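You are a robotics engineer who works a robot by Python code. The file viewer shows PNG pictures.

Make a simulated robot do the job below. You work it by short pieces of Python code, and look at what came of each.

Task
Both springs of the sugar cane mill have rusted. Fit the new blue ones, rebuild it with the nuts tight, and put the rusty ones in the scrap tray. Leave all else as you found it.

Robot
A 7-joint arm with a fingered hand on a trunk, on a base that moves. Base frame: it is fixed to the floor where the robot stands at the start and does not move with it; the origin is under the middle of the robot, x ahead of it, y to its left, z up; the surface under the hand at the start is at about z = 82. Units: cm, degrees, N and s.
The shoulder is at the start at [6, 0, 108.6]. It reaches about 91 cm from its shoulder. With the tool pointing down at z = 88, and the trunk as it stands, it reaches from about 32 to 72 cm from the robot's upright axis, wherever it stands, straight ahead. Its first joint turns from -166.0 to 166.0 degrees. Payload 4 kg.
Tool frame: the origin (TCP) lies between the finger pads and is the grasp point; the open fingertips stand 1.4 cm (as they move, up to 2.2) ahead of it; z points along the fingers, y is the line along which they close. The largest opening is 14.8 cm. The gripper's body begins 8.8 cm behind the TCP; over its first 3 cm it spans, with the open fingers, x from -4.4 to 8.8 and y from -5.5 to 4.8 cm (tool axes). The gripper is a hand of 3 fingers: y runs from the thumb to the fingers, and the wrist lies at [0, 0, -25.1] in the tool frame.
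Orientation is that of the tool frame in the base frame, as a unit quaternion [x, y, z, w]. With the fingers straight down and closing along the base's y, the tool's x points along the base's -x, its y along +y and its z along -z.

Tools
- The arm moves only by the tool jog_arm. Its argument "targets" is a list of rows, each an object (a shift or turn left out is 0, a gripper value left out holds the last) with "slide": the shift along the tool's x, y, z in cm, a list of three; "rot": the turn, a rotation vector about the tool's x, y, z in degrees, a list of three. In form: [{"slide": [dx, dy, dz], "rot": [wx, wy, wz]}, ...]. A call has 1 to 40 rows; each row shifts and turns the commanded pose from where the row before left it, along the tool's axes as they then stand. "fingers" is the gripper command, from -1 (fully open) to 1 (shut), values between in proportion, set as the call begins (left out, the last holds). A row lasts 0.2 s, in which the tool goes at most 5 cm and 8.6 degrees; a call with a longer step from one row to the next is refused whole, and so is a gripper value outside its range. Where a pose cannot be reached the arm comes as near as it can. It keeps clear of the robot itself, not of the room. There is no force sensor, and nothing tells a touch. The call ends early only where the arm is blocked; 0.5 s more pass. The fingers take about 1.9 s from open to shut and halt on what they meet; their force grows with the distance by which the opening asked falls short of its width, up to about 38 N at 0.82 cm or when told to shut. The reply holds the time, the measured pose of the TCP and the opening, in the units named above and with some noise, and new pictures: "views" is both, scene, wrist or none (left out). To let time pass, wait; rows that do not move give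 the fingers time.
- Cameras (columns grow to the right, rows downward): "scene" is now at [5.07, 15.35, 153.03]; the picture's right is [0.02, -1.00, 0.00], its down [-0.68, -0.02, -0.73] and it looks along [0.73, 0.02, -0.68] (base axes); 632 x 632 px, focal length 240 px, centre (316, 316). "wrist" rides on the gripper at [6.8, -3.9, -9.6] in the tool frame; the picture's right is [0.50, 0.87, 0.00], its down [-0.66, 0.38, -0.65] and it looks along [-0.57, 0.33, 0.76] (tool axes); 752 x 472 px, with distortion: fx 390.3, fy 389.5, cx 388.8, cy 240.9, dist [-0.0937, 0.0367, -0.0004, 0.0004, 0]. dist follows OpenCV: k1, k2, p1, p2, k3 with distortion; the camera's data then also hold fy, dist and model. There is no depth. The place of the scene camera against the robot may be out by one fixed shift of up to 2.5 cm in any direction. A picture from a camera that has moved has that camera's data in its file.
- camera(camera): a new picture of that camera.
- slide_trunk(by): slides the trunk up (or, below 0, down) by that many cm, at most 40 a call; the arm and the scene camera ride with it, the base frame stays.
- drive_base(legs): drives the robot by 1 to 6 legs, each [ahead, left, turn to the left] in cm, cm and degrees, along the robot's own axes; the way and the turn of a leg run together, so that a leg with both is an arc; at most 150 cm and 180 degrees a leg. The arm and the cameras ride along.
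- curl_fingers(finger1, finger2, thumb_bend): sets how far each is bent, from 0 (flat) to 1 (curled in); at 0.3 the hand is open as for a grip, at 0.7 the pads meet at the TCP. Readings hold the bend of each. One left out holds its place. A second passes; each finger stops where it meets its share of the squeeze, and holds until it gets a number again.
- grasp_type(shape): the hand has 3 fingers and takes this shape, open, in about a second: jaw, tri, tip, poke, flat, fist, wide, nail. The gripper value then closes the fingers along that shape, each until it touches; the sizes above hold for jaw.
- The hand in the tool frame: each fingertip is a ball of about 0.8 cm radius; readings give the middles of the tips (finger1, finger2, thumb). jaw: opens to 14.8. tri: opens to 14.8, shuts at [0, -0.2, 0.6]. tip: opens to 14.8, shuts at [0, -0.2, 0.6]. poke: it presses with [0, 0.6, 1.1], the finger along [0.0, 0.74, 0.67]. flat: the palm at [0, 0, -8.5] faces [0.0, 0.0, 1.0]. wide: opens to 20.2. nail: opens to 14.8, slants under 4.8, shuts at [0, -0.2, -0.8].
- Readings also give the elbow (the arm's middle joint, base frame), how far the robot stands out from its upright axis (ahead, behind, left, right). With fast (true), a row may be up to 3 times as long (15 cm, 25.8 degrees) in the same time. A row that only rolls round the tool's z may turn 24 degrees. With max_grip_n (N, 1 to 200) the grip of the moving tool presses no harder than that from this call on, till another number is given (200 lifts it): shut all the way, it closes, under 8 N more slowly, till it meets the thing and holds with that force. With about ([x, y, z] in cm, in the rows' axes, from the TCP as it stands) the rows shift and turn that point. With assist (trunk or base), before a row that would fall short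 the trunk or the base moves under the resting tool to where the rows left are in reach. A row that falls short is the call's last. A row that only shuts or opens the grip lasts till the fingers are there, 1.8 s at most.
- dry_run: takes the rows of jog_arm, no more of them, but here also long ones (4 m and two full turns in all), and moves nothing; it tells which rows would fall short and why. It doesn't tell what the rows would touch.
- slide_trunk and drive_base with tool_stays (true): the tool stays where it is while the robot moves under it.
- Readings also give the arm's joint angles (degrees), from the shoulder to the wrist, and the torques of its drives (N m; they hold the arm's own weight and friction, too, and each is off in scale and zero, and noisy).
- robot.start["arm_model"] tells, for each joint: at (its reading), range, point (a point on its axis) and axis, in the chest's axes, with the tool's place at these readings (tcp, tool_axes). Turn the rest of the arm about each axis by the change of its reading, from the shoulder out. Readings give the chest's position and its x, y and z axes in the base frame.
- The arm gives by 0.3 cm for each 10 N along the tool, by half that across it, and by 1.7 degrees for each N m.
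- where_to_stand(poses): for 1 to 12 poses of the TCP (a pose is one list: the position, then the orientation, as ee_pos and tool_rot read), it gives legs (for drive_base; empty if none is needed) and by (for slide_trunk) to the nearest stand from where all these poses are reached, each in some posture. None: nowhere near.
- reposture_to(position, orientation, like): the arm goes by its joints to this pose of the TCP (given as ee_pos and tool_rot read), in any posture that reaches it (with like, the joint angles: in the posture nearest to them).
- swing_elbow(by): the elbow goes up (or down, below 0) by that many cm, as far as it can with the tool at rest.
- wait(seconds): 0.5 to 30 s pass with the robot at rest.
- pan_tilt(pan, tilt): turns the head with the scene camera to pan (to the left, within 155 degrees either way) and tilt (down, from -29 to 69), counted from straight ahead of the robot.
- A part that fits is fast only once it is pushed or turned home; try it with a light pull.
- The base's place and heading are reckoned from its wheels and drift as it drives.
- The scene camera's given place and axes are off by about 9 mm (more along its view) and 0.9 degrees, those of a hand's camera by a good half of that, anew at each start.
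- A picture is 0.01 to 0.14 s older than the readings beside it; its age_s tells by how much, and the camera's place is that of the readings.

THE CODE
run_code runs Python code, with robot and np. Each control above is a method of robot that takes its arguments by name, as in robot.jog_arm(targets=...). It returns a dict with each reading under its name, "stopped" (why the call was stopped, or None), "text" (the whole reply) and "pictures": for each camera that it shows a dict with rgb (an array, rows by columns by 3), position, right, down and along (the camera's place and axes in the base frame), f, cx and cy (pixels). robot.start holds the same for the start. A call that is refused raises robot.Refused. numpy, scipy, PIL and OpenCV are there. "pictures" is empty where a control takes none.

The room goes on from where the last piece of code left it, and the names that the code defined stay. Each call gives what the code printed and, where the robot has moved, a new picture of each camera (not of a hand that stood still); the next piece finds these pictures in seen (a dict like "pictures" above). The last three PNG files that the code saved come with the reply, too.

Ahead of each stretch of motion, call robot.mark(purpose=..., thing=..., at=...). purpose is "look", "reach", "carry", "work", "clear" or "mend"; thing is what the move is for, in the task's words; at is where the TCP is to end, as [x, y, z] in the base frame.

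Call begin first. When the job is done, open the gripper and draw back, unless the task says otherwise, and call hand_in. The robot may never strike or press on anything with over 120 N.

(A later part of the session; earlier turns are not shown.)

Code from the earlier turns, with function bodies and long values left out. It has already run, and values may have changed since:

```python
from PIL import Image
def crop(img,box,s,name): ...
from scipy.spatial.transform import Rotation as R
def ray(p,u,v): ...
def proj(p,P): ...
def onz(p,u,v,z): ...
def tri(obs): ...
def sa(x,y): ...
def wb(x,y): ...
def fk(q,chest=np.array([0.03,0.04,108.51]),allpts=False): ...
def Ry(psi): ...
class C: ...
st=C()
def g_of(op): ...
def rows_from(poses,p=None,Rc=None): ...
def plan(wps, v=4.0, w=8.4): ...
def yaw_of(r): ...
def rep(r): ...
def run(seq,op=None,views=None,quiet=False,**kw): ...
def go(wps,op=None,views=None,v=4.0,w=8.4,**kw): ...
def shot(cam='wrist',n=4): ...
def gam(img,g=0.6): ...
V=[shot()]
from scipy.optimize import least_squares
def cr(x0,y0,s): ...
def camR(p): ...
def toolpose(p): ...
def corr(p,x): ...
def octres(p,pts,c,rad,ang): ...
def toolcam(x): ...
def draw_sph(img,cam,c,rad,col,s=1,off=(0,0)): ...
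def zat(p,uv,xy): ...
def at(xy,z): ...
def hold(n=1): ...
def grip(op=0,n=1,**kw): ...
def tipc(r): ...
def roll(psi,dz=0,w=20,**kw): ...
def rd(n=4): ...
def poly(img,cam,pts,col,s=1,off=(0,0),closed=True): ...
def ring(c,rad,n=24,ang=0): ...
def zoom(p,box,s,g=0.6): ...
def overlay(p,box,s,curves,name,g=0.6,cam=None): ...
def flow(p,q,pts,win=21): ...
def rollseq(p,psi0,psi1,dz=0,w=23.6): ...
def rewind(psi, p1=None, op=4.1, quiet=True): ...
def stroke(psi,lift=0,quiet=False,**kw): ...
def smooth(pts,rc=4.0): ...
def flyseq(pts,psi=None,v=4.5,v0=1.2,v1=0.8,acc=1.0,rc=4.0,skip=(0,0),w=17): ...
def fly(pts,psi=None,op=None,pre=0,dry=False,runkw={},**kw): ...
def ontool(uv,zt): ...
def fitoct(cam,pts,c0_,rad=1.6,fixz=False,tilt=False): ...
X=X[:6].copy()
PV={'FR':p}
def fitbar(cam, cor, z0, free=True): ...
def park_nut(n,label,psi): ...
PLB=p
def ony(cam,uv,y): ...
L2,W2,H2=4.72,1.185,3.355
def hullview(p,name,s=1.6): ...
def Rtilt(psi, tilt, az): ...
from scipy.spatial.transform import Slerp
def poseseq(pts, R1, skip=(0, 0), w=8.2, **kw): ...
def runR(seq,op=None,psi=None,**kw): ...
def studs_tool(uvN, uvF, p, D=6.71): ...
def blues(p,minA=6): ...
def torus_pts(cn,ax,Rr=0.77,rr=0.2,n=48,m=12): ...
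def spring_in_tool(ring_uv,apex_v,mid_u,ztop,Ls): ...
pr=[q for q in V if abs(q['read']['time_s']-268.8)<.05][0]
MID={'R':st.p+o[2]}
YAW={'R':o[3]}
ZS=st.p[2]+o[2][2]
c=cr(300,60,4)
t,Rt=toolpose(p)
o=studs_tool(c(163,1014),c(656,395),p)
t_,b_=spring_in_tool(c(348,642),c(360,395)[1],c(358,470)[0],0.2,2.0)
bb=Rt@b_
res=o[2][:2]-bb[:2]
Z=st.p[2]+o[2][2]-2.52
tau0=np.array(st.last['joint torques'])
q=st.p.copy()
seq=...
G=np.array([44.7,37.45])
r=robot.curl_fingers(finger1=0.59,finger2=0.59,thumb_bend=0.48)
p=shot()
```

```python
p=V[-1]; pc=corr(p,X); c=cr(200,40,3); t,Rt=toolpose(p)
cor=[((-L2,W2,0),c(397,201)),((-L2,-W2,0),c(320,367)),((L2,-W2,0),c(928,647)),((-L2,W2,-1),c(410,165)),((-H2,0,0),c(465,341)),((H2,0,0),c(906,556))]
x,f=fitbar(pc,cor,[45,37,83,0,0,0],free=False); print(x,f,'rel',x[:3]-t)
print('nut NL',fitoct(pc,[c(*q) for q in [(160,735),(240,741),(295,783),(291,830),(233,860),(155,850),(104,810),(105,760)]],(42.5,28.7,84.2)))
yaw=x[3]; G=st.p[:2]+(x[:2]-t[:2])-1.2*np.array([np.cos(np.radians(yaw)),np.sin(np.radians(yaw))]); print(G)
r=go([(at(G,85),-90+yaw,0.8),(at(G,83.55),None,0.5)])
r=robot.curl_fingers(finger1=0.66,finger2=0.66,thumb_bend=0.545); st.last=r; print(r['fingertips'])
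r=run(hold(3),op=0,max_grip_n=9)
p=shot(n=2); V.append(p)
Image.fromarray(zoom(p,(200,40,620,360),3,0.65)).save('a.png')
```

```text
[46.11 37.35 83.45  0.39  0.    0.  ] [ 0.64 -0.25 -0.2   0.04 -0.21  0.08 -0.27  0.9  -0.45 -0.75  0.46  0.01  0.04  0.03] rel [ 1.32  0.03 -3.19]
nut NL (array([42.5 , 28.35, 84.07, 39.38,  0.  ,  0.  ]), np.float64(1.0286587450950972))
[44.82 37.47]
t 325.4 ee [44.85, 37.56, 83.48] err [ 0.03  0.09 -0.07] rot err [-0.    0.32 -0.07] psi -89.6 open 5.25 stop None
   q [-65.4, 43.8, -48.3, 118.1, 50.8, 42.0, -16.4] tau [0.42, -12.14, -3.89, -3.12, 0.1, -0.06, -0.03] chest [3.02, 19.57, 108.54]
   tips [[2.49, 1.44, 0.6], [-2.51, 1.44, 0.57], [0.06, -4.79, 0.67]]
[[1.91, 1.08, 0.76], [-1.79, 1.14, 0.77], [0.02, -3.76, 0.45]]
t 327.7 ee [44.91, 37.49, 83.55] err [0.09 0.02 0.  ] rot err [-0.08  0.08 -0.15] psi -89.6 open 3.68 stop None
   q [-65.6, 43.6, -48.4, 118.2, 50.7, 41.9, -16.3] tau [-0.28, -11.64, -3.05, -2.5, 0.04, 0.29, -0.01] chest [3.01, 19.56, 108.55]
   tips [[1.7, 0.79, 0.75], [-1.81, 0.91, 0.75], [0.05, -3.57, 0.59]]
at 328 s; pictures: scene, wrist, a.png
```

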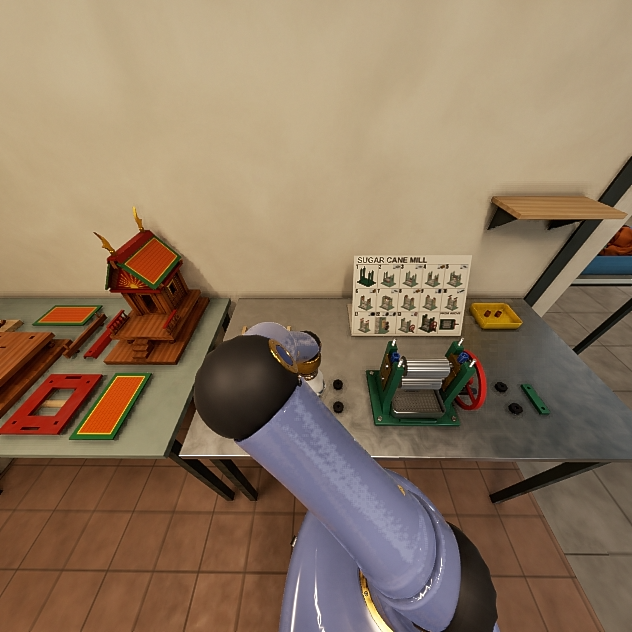

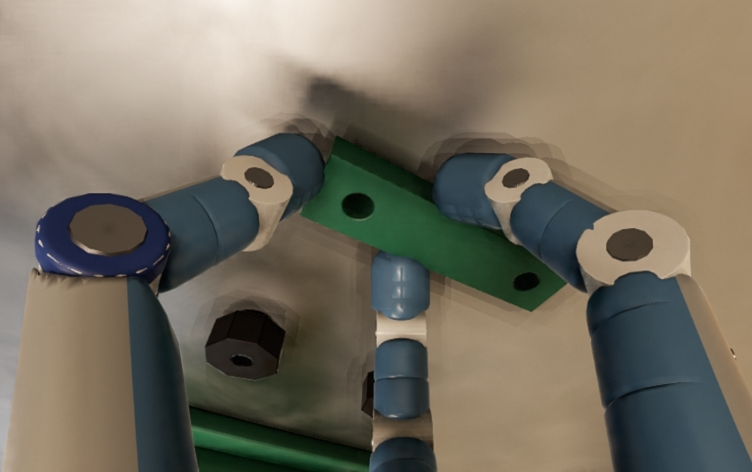

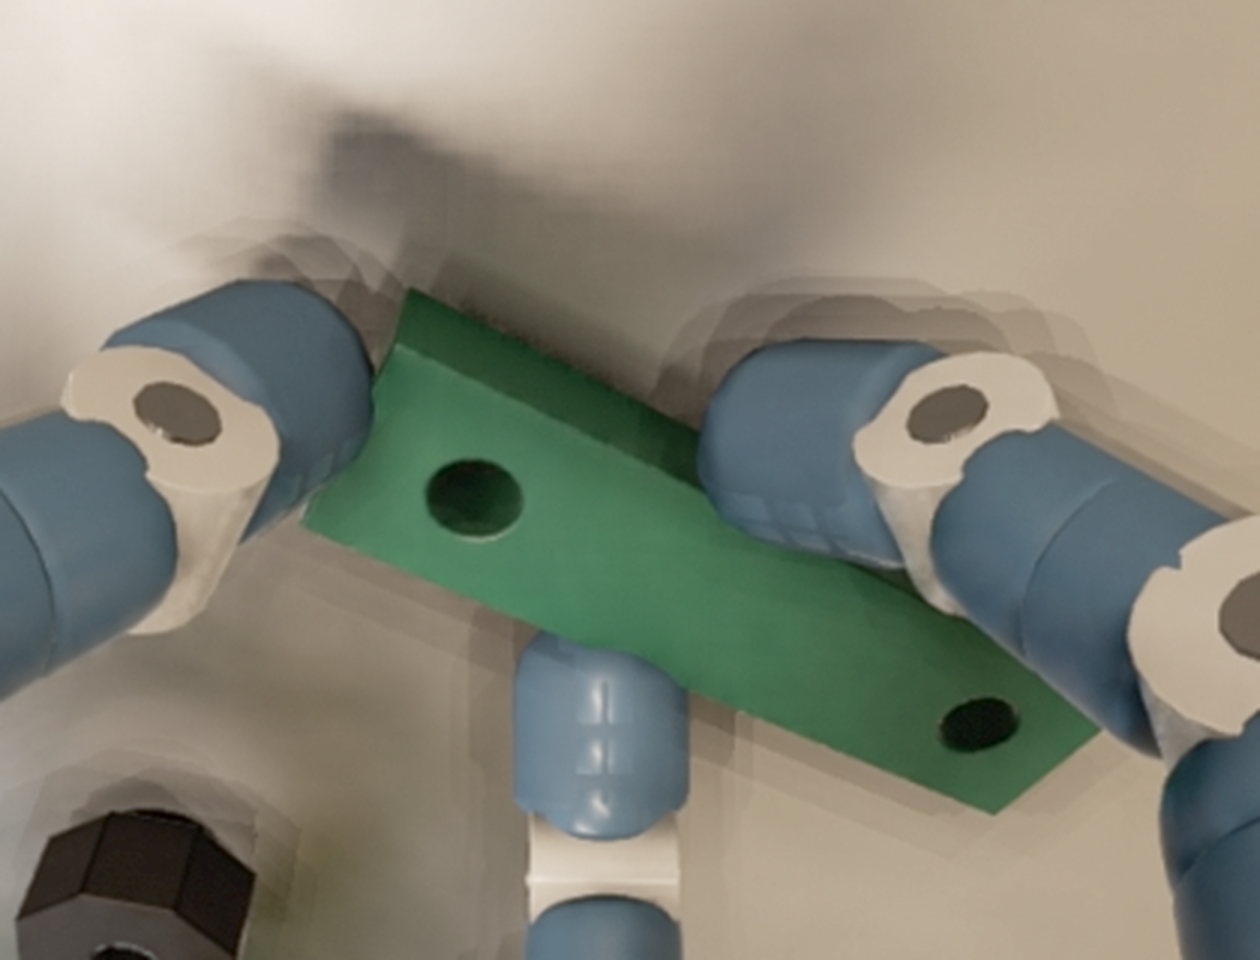

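```python
robot.mark(purpose='carry',thing='left top bar',at=[44.9,14.95,104.9])
r=go([(at(st.p,86),None,0.6)])
p=shot(n=1); V.append(p)
d=flow(V[-2],V[-1],[(358,206),(526,281),(531,309)]); print(d)
if np.abs(d).max()<6:
    G=np.array([44.9,14.95])
    r=fly([at(st.p,104),at([44.9,28],114),at(G,114),at(G,110.0)],-90.75,v=4,v0=1.0,v1=1.0); print(r['elbow'])
    p=shot(); V.append(p)
Image.fromarray(zoom(p,(240,60,600,340),3.6,0.65)).save('a.png')
```

```text
t 329.2 ee [44.96, 37.47, 86.08] err [ 0.14 -0.    0.08] rot err [-0.    0.32 -0.07] psi -89.6 open 3.67 stop None
   q [-68.2, 41.3, -52.1, 118.0, 47.7, 45.1, -14.2] tau [-0.38, -12.58, -4.55, -4.18, -0.08, 0.08, 0.06] chest [3.03, 19.58, 108.53]
   tips [[1.69, 0.87, 0.67], [-1.73, 0.99, 0.73], [-0.03, -3.48, 0.46]]
[[ 1.03  1.02]
 [-0.29 -2.  ]
 [-1.04 -3.39]]
t 332.4 ee [44.87, 15.02, 109.96] err [-0.03  0.07 -0.04] rot err [0.08 0.24 0.02] psi -90.8 open 3.63 stop None
   q [-68.8, 8.9, -82.7, 107.6, 9.4, 71.7, -16.2] tau [-0.35, -3.5, -1.49, -6.99, -0.02, 0.01, 0.05] chest [2.88, 19.7, 108.69]
   tips [[1.69, 0.87, 0.67], [-1.65, 1.03, 0.69], [0.03, -3.36, 0.41]]
[14.28, 23.62, 141.69]
at 332 s; pictures: scene, wrist, a.png
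```

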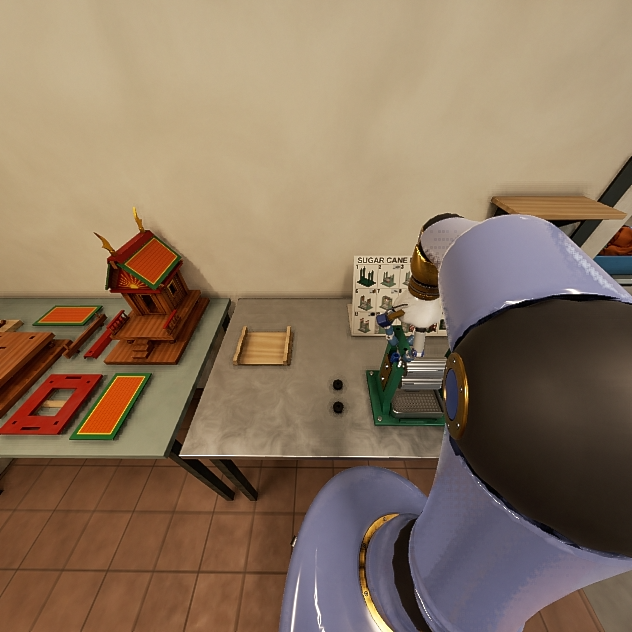

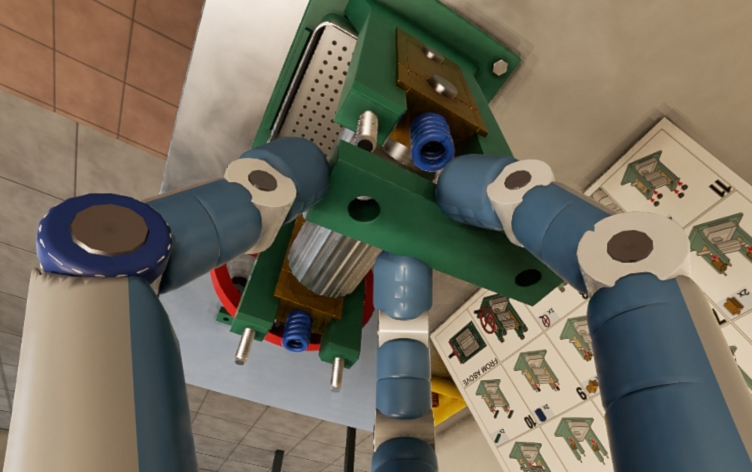

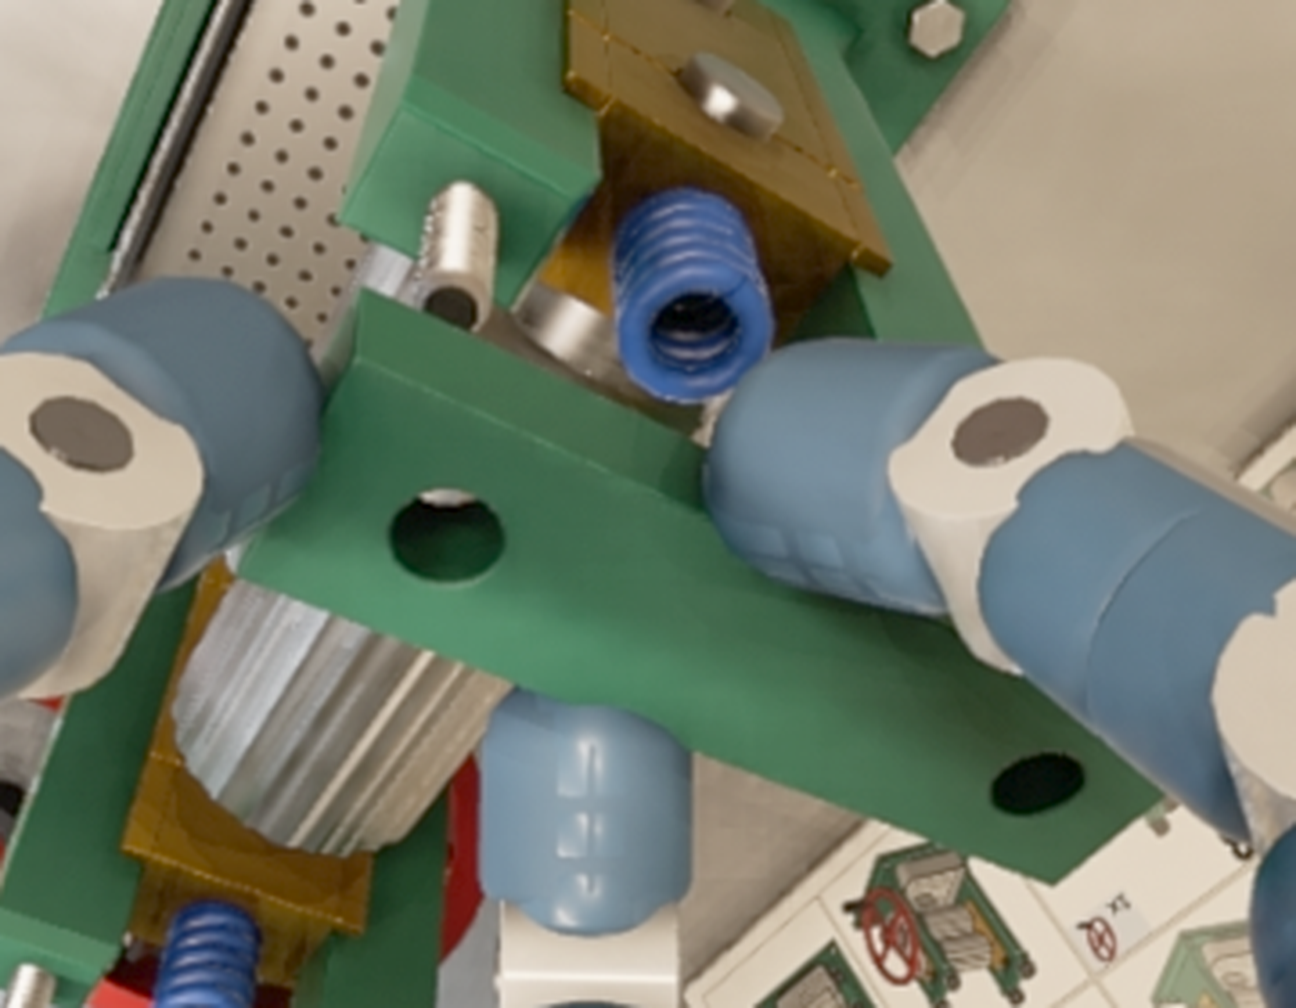

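```python
c3=cr(200,40,3)
ptab=[q for q in V if abs(q['read']['time_s']-323.9)<.3][0]
BV=[(PV['barR'],dict(nl=(385,337),nr=(286,520),fl=(1122,713),fr=(983,822),nlb=(400,282),flb=(1089,646),hn=(463,498),hf=(967,731))),
    (PV['barL'],dict(nl=(386,337),nr=(290,520),fl=(1131,708),fr=(989,818),nlb=(402,282),flb=(1099,640),hn=(466,497),hf=(974,727))),
    (ptab,dict(nl=(397,201),nr=(320,367),fr=(928,647),nlb=(410,165),hn=(465,341),hf=(906,556)))]
def barpts(L,W,T): return dict(nl=(-L,W,0),nr=(-L,-W,0),fl=(L,W,0),fr=(L,-W,0),nlb=(-L,W,-T),flb=(L,W,-T),hn=(-H2,0,0),hf=(H2,0,0),hnb=(-H2,0,-T),hfb=(H2,0,-T))
def f(x):
    B=barpts(*x[:3]); out=[]
    for i,(p,d) in enumerate(BV):
        y=x[3+4*i:7+4*i]; pc=corr(p,X); Rb=R.from_euler('z',y[3],degrees=True)
        for k,uv in d.items(): out+=list(proj(pc,Rb.apply(B[k])+y[:3])[0]-c3(*uv))
    return out
s=least_squares(f,[4.7,1.2,1,45.5,-31.5,83.4,0,45.4,37.6,83.4,0,46.1,37.3,83.4,0]); print(s.x,np.round(s.fun,1)); BD=barpts(*s.x[:3])
def fitbar2(p,d,x0):
    pc=corr(p,X)
    def f(y):
        Rb=R.from_euler('xyz',[y[4],y[5],y[3]],degrees=True); out=[]
        for k,uv in d.items(): out+=list(proj(pc,Rb.apply(BD[k])+y[:3])[0]-uv)
        return out+[y[4]*0.1,y[5]*0.05]
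    s=least_squares(f,x0); y=s.x; Rb=R.from_euler('xyz',[y[4],y[5],y[3]],degrees=True)
    sd=np.sqrt(np.diag(np.linalg.inv(s.jac.T@s.jac)))*0.5
    return y,Rb.apply(BD['hnb'])+y[:3],Rb.apply(BD['hfb'])+y[:3],np.round(s.fun,1),sd
Image.fromarray(zoom(PLB,(200,300,380,430),7,0.7)).save('b.png')
Image.fromarray(zoom(V[-1],(200,300,380,430),7,0.7)).save('c.png')
Image.fromarray(zoom(V[-1],(310,70,420,180),10,0.7)).save('a.png')
```

```text
[  4.76   1.19   1.16  45.49 -31.58  83.41   0.59  45.47  37.5   83.32   0.79  46.15  37.3   83.35   0.45] [-0.   0.5  0.   0.2  0.1 -0.1 -0.3  0.1 -0.1 -0.1  0.4  0.   0.1 -0.7 -0.2  0.1  0.1  0.3 -0.   0.4 -0.2 -0.2  0.5  0.2 -0.3 -0.3 -0.4  0.3  0.2 -0.7 -0.
  0.   0.3  0.2 -0.3  0.1  0.   0.1 -0.1 -0.1  0.1 -0.2 -0.1 -0.1]
at 332 s; pictures: b.png, c.png, a.png
```

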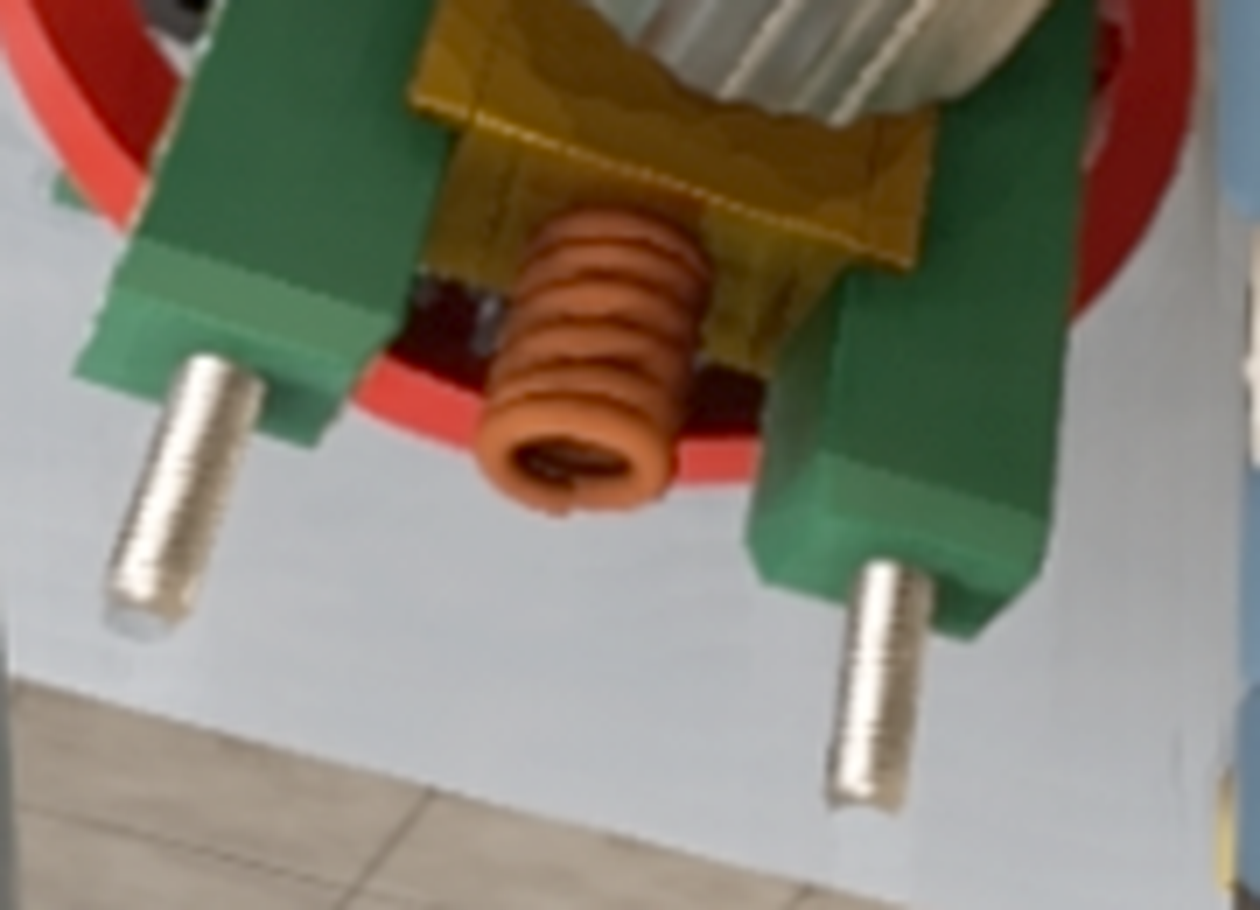

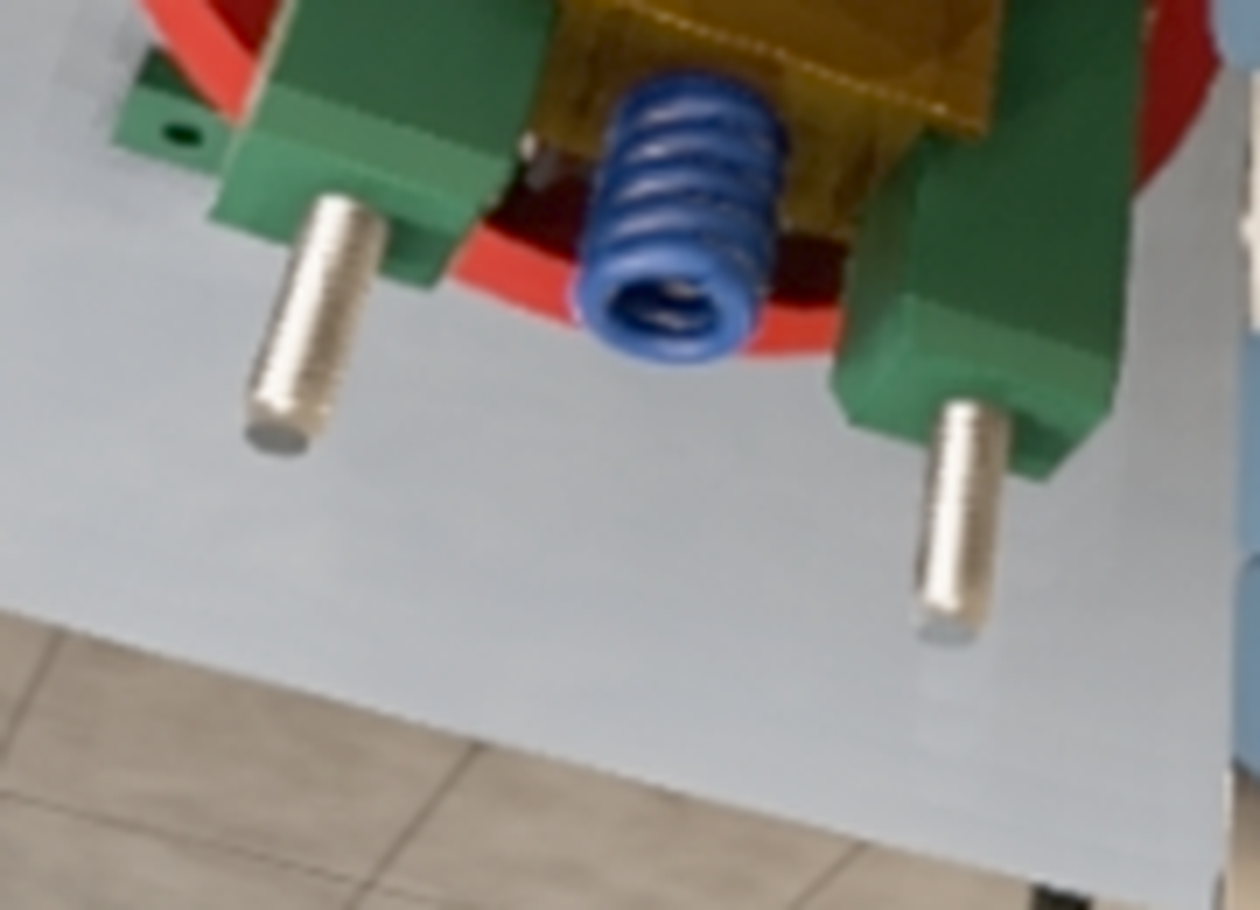

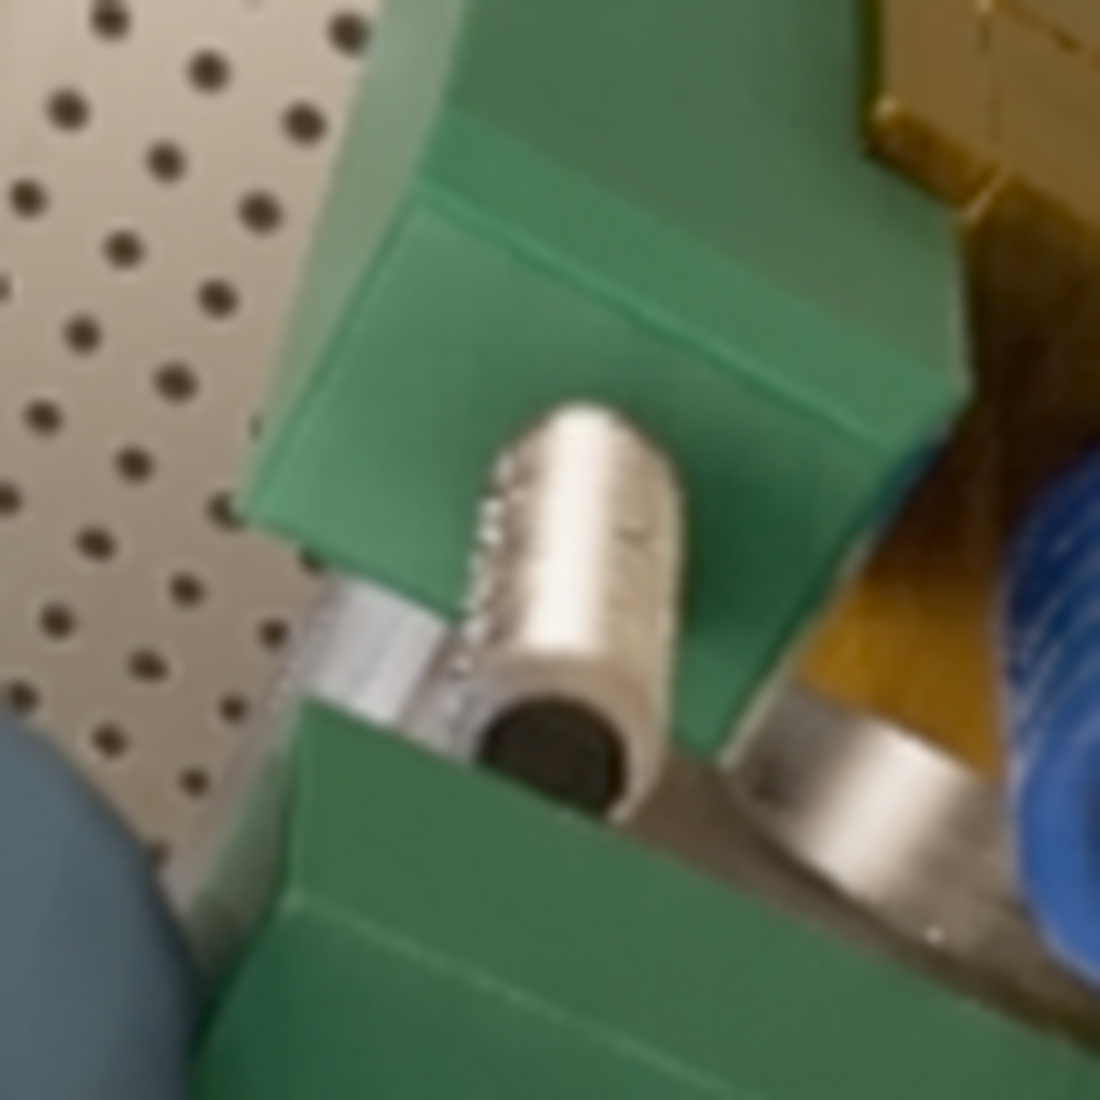

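```python
c7=cr(200,300,7); c10=cr(310,70,10); cL=cr(200,20,3); c36=cr(240,60,3.6)
def millpts(D=17.0): return dict(NL=(-H2,0,0),FL=(H2,0,0),NR=(-H2,-D,0),FR=(H2,-D,0))
def fitmill(p,d,x0,freeD=False,D=17.0,extra={}):
    pc=corr(p,X)
    def f(y):
        M=millpts(y[4] if freeD else D); M.update(extra); Rb=R.from_euler('xyz',[y[5],y[6],y[3]],degrees=True); out=[]
        for k,uv in d.items(): out+=list(proj(pc,Rb.apply(M[k])+y[:3])[0]-uv)
        return out+[(y[4]-D)*1,y[5]/0.3,y[6]/0.3]
    s=least_squares(f,list(x0)+[D,0,0]); return s.x,np.round(s.fun,1)
print(fitmill(PLB,dict(NL=cL(440,442),FL=cL(913,677),NR=c7(139,621),FR=c7(864,800)),[46.1,15,106,0],True))
p=V[-1]; t,Rt=toolpose(p)
m,fm=fitmill(p,dict(NL=c10(553,767),NR=c7(277,436),FR=c7(946,631)),[46.5,15,106,0]); print('mill',m,fm,'rel',m[:3]-t, 'earlier',MID['L']-st.p)
pc=corr(p,X); print('post corners',[onz(pc,*c10(*q),m[2]-2.38)-m[:3] for q in [(420,187),(888,452),(240,518),(720,765)]])
y,hn,hf,fb,sd=fitbar2(p,dict(nl=c10(295,897),nlb=c10(305,697),nr=c36(237,575),fr=c36(1053,885),hn=c36(447,539),hf=c36(1037,783)),[46.5,15,110,0,0,0]); print('bar',y,fb,sd)
u=np.array([np.cos(np.radians(m[3])),np.sin(np.radians(m[3])),0])
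print('near hole - stud',hn-(m[:3]-H2*u),'far',hf-(m[:3]+H2*u))
print('R ring blue',ony(pc,c7(668,303),m[1]-17)-m[:3],'rusty',ony(corr(PLB,X),c7(574,457),15.05-17)-[46.11,15.05,106.03])
```

```text
(array([ 46.15,  15.01, 105.93,  -0.51,  17.15,   0.11,   0.17]), array([ 0.1,  0. , -0.2, -0.2,  0.1, -1. ,  0.1,  1.4,  0.1,  0.4,  0.6]))
mill [ 46.61  14.95 106.05  -0.8   17.    -0.05   0.02] [-0.   0.2 -0.5 -0.4  0.6  0.2  0.  -0.2  0.1] rel [ 1.67  0.03 -3.87] earlier [ 1.57 -0.01 -3.81]
post corners [array([-4.54,  0.92, -2.38]), array([-2.37,  0.87, -2.38]), array([-4.59, -0.71, -2.38]), array([-2.28, -0.73, -2.38])]
bar [ 46.85  14.9  109.53  -0.42  -0.27   3.47] [-0.6  0.1  0.4 -0.2 -0.1  0.2  0.1  0.2  0.5 -0.2 -0.3 -0.1 -0.   0.2] [0.01 0.02 0.04 0.19 0.71 0.31]
near hole - stud [ 0.17 -0.07  2.54] far [ 0.16 -0.03  2.13]
R ring blue [ -0.29 -17.    -2.58] rusty [ -0.18 -17.    -2.63]
at 332 s; pictures: none, as the robot has not moved
```

```python
def bar_correct(m,y,hn,hf,t,gap,gain=1.0):
    cb=(hn+hf)/2-t           # bar's bottom centre from the tool
    dR=R.from_euler('z',m[3],degrees=True)*R.from_euler('xyz',[0,y[5]*gain,y[3]],degrees=True).inv()
    goal=st.p+(m[:3]-t)+[0,0,gap]
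    return goal-dR.apply(cb), dR.as_matrix()@st.R
def lin(p1,R1,n):
    sl=Slerp([0,1],R.from_matrix([st.R,R1])); return [(st.p+(p1-st.p)*f,sl(f).as_matrix()) for f in np.arange(1,n+1)/n]
p1,R1=bar_correct(m,y,hn,hf,t,0.6,0.95); print(p1-st.p)
r=runR(lin(p1,R1,4))
p=shot(); V.append(p)
Image.fromarray(zoom(p,(240,60,600,340),3.6,0.65)).save('a.png')
Image.fromarray(zoom(p,(200,320,380,450),7,0.7)).save('b.png')
Image.fromarray(zoom(p,(310,70,420,180),10,0.7)).save('c.png')
```

```text
[-0.25  0.07 -1.84]
t 333.6 ee [44.67, 14.95, 108.12] err [ 0.02 -0.07 -0.04] rot err [ 0.26  0.3  -0.16] psi -90.8 open 3.56 stop None
   q [-82.1, 7.6, -95.1, 113.1, 9.4, 64.8, -15.5] tau [0.41, -0.77, -0.96, -6.84, 0.03, -0.01, 0.03] chest [2.9, 19.69, 108.65]
   tips [[1.69, 0.87, 0.67], [-1.65, 1.03, 0.69], [0.03, -3.36, 0.41]]
at 334 s; pictures: scene, wrist, a.png, b.png, c.png
```

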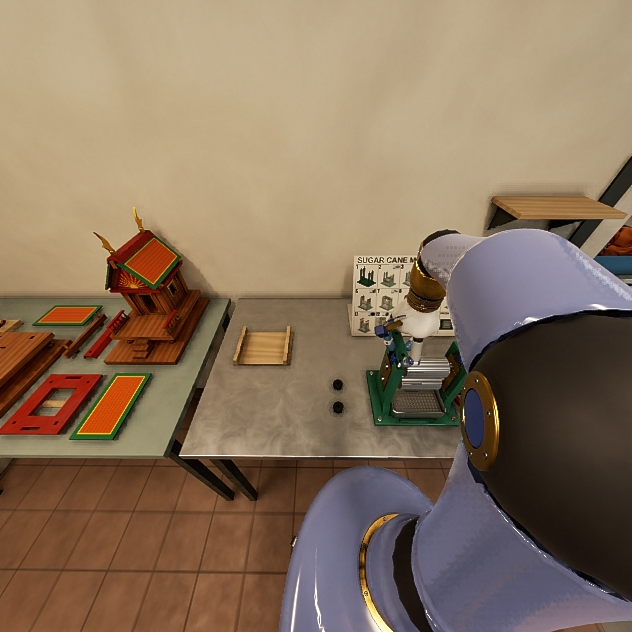

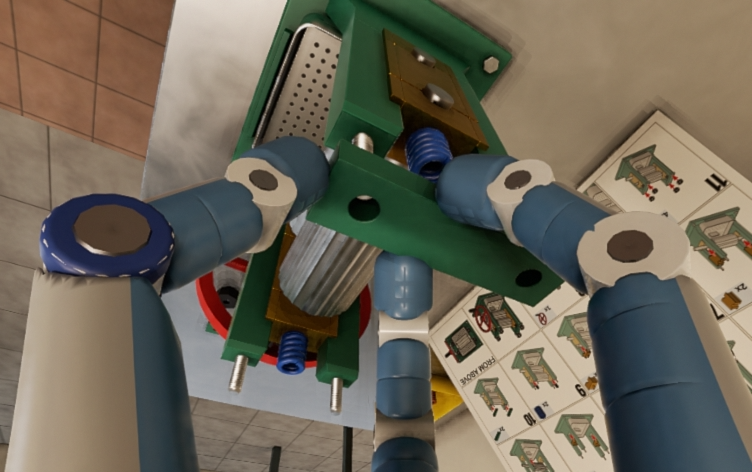

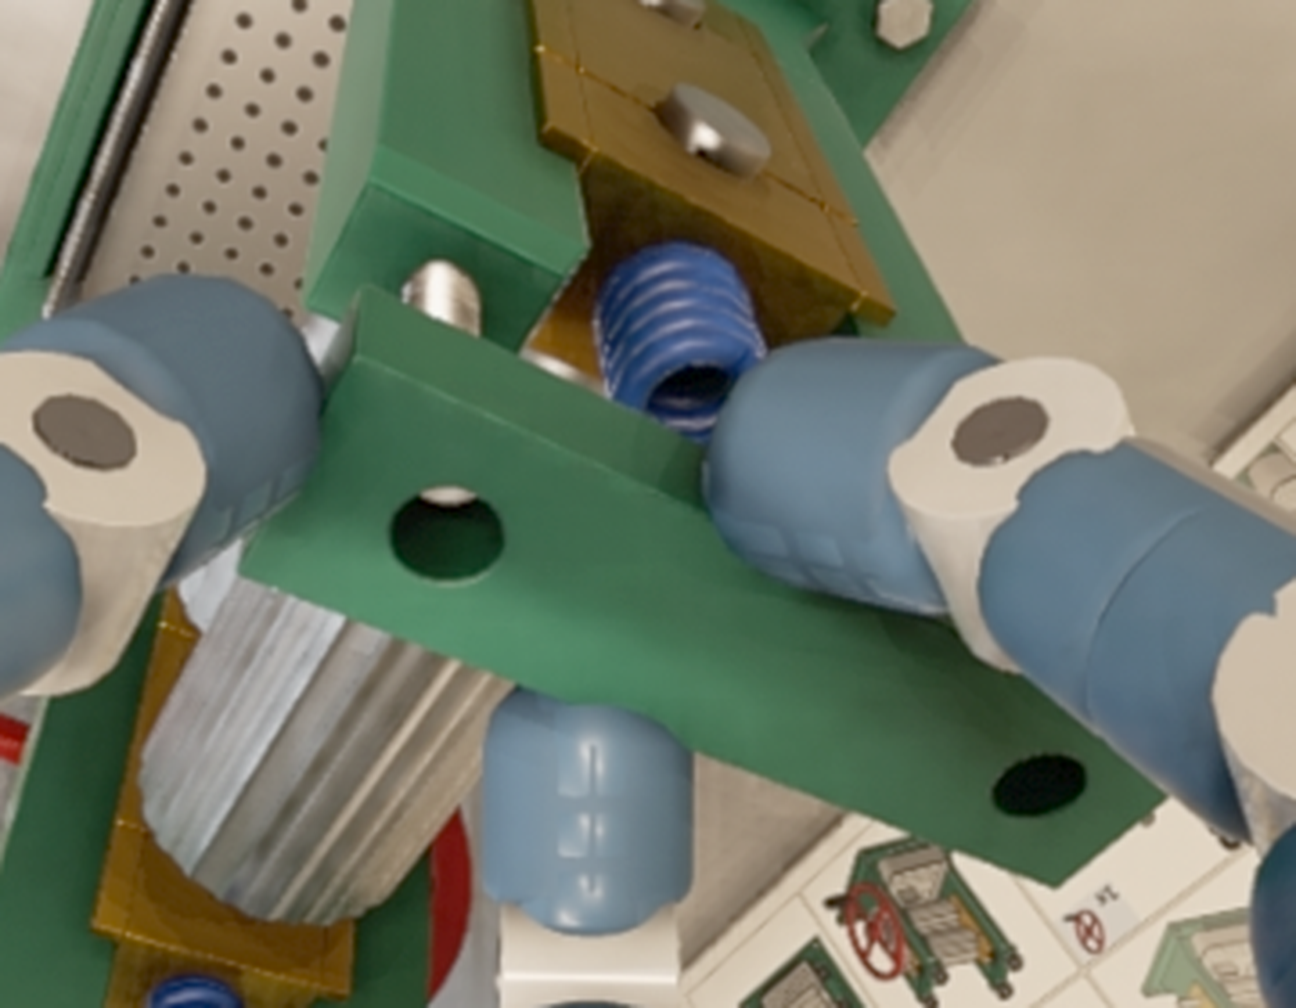

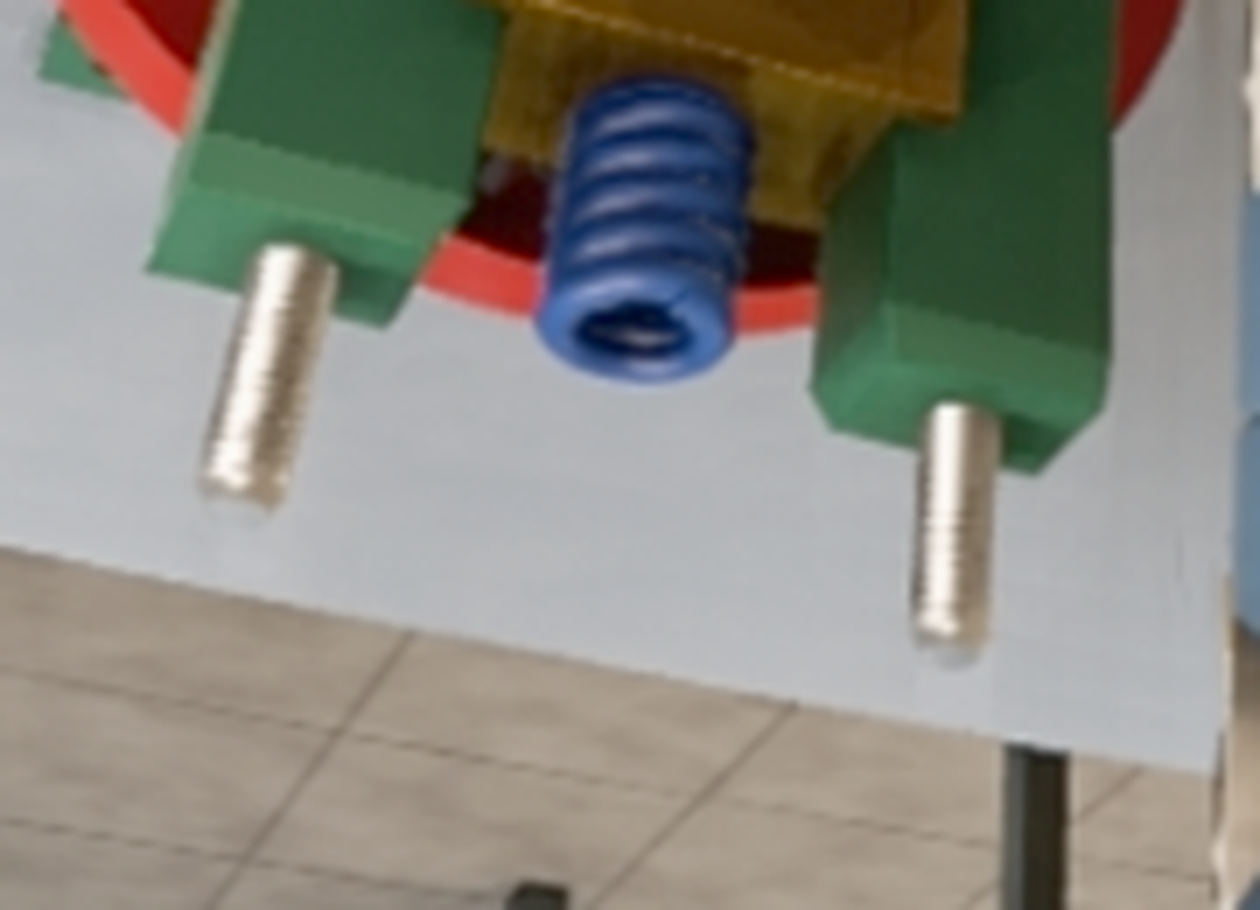

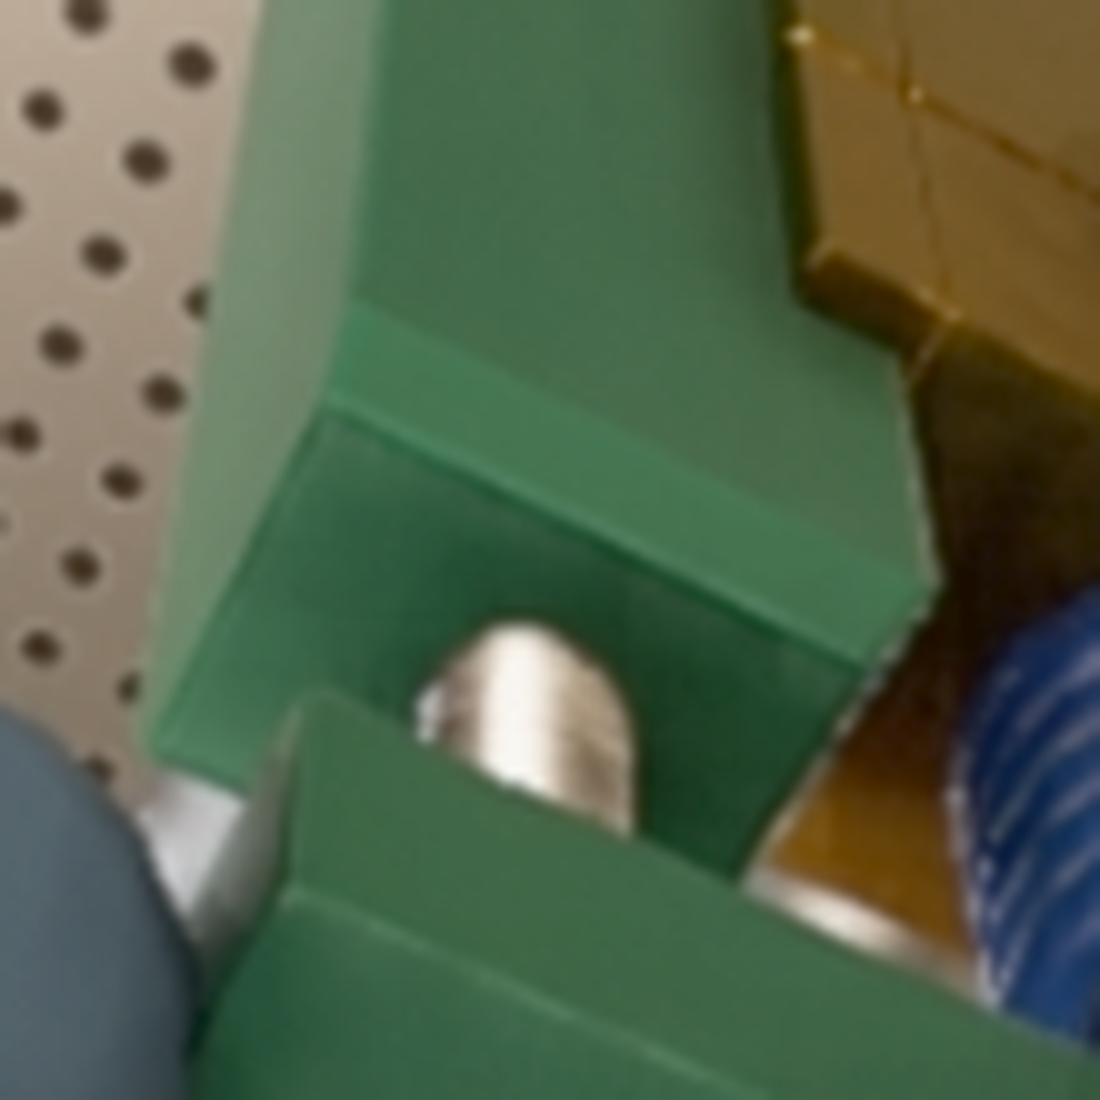

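```python
pc0=corr(V[-2],X); Rm=R.from_euler('z',m[3],degrees=True)
POST={k:Rm.inv().apply(onz(pc0,*c10(*q),m[2]-2.48)-m[:3]) for k,q in dict(p1=(420,187),p2=(888,452),p3=(240,518),p4=(720,765)).items()}; print(POST)
p=V[-1]; t,Rt=toolpose(p); c7b=cr(200,320,7)
m2,fm=fitmill(p,dict(p1=c10(326,400),p2=c10(866,668),p3=c10(148,752),NR=c7b(236,506),FR=c7b(947,650)),[46.5,15,106,0],extra=POST); print('mill',m2,fm,'rel',m2[:3]-t)
y,hn,hf,fb,sd=fitbar2(p,dict(nl=c10(293,893),nlb=c10(305,688),nr=c36(238,574),fr=c36(1055,887),hn=c36(447,537),hf=c36(1039,784)),[46.5,15,108,0,0,0]); print('bar',y,fb)
u=np.array([np.cos(np.radians(m2[3])),np.sin(np.radians(m2[3])),0])
print('near hole - stud',hn-(m2[:3]-H2*u),'far',hf-(m2[:3]+H2*u))
```

```text
{'p1': array([-4.55,  0.82, -2.48]), 'p2': array([-2.35,  0.8 , -2.48]), 'p3': array([-4.57, -0.82, -2.48]), 'p4': array([-2.25, -0.8 , -2.48])}
mill [ 46.59  14.92 106.04  -0.94  17.     0.09   0.02] [ 1.   0.1 -1.  -0.5 -0.1  0.4 -0.5 -0.2  0.6  0.2  0.   0.3  0.1] rel [ 1.86 -0.1  -2.07]
bar [ 46.65  14.99 107.87  -1.02   0.13  -0.2 ] [-0.5 -0.1  0.5  0.2 -0.4  0.   0.1  0.   0.6 -0.  -0.2 -0.1  0.  -0. ]
near hole - stud [0.06 0.08 0.66] far [0.06 0.07 0.68]
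at 334 s; pictures: none, as the robot has not moved
```

```python
print(st.p, st.psi, np.round(st.R,4))
print(BD, POST, millpts(17))
p=shot(n=4); V.append(p)
Image.fromarray(zoom(p,(200,40,560,340),3)).save('a.png')
s=shot('scene',2)
Image.fromarray(zoom(s,(166,150,466,450),3)).save('b.png')
```

```text
[ 44.65  15.02 108.16] -90.75 [[ 0.02  1.    0.06]
 [ 1.   -0.02 -0.  ]
 [ 0.    0.06 -1.  ]]
{'nl': (np.float64(-4.761678037848551), np.float64(1.1852827735378226), 0), 'nr': (np.float64(-4.761678037848551), np.float64(-1.1852827735378226), 0), 'fl': (np.float64(4.761678037848551), np.float64(1.1852827735378226), 0), 'fr': (np.float64(4.761678037848551), np.float64(-1.1852827735378226), 0), 'nlb': (np.float64(-4.761678037848551), np.float64(1.1852827735378226), np.float64(-1.1590576951436922)), 'flb': (np.float64(4.761678037848551), np.float64(1.1852827735378226), np.float64(-1.1590576951436922)), 'hn': (-3.355, 0, 0), 'hf': (3.355, 0, 0), 'hnb': (-3.355, 0, np.float64(-1.1590576951436922)), 'hfb': (3.355, 0, np.float64(-1.1590576951436922))} {'p1': array([-4.55,  0.82, -2.48]), 'p2': array([-2.35,  0.8 , -2.48]), 'p3': array([-4.57, -0.82, -2.48]), 'p4': array([-2.25, -0.8 , -2.48])} {'NL': (-3.355, 0, 0), 'FL': (3.355, 0, 0), 'NR': (-3.355, -17, 0), 'FR': (3.355, -17, 0)}
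at 334 s; pictures: a.png, b.png
```

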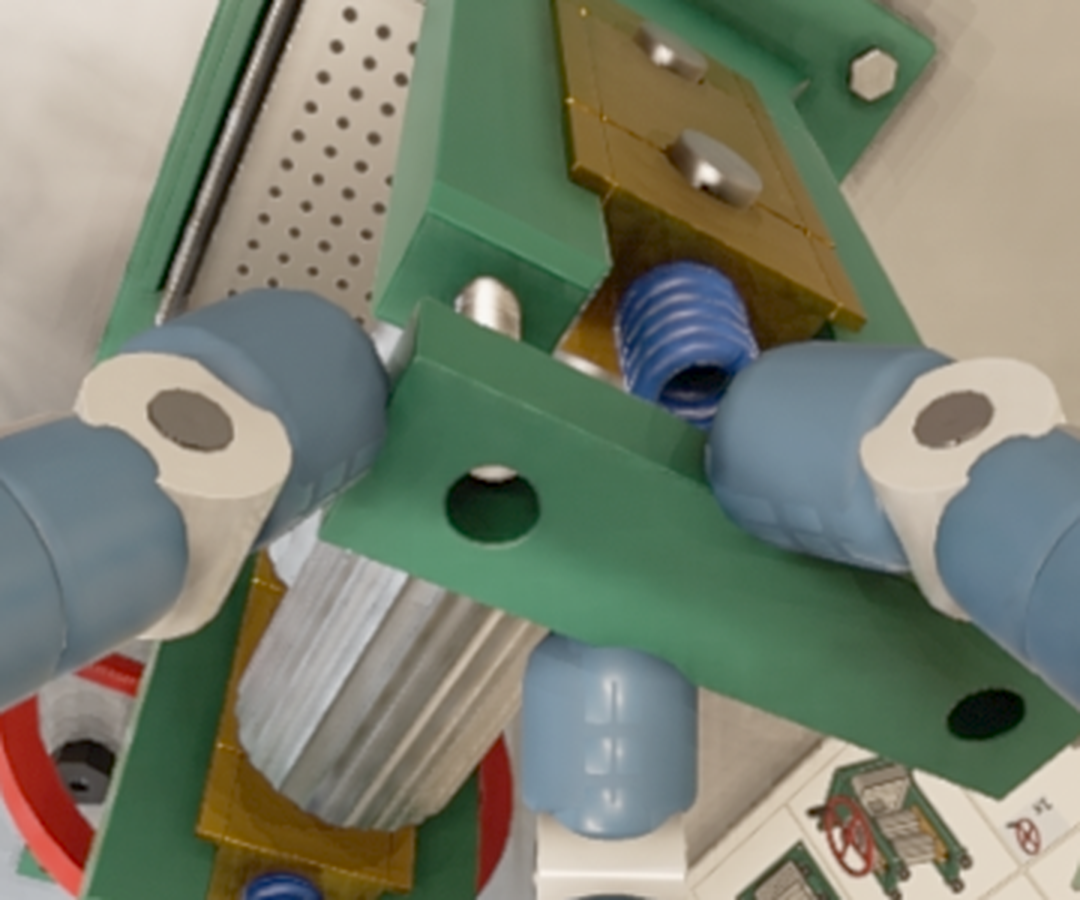

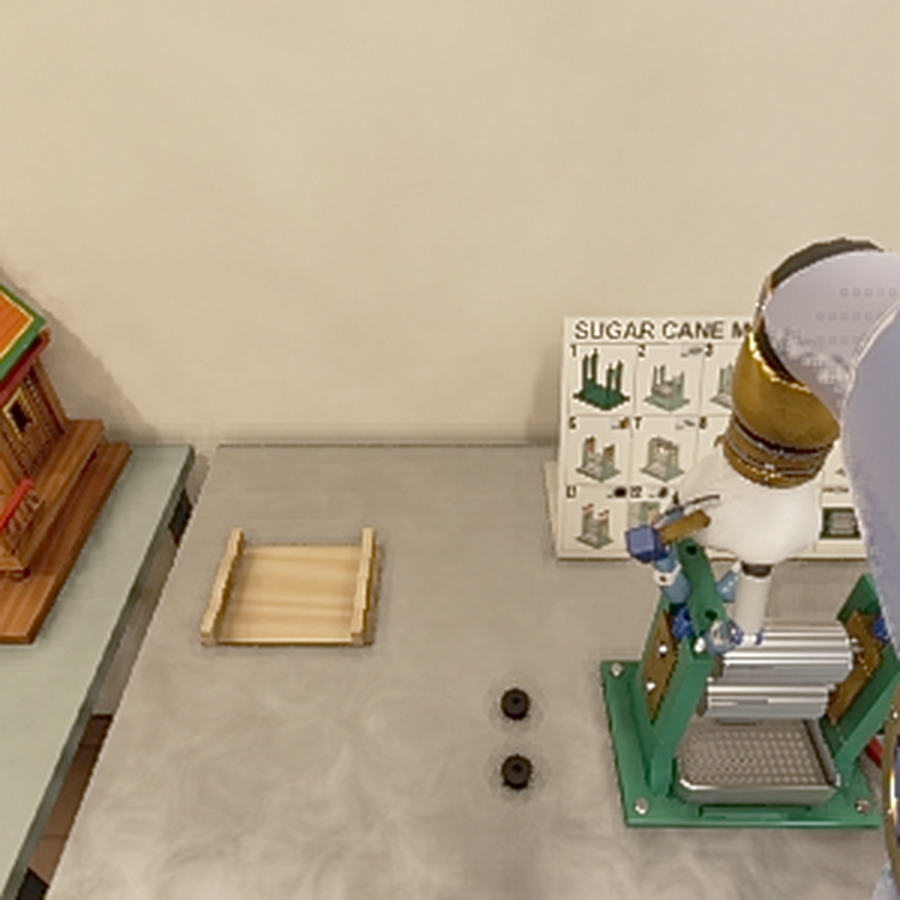

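```python
robot.mark(purpose='carry',thing='left top bar',at=[44.59,14.95,105.05])
rep(st.last)
p0=V[-1]
p1=st.p+np.array([-0.06,-0.075,-0.3])
seq=[(p1,st.R.copy())]+[(p1+np.array([0,0,-0.25*i]),st.R.copy()) for i in range(1,5)]
r=runR(seq)
p=shot(n=4); V.append(p)
Image.fromarray(zoom(p,(200,40,560,340),3)).save('a.png')
print(flow(p0,p,[(364,209),(529,278),(308,219),(533,305)]))
```

```text
t 333.6 ee [44.67, 14.95, 108.12] err [ 0.02 -0.07 -0.04] rot err [ 0.26  0.3  -0.16] psi -90.8 open 3.56 stop None
   q [-82.1, 7.6, -95.1, 113.1, 9.4, 64.8, -15.5] tau [0.41, -0.77, -0.96, -6.84, 0.03, -0.01, 0.03] chest [2.9, 19.69, 108.65]
   tips [[1.69, 0.87, 0.67], [-1.65, 1.03, 0.69], [0.03, -3.36, 0.41]]
t 334.8 ee [44.73, 15.04, 106.81] err [ 0.14  0.1  -0.05] rot err [ 0.26  0.3  -0.16] psi -90.8 open 3.55 stop None
   q [-78.0, 7.5, -90.8, 114.8, 9.4, 62.6, -15.5] tau [-0.4, -1.71, -1.49, -6.65, 0.03, -0.08, -0.01] chest [2.9, 19.71, 108.65]
   tips [[1.69, 0.87, 0.67], [-1.65, 1.03, 0.69], [0.03, -3.36, 0.41]]
[[-5.51 -3.44]
 [ 0.51 -0.13]
 [-0.09 -0.51]
 [ 1.18  0.34]]
at 335 s; pictures: scene, wrist, a.png
```

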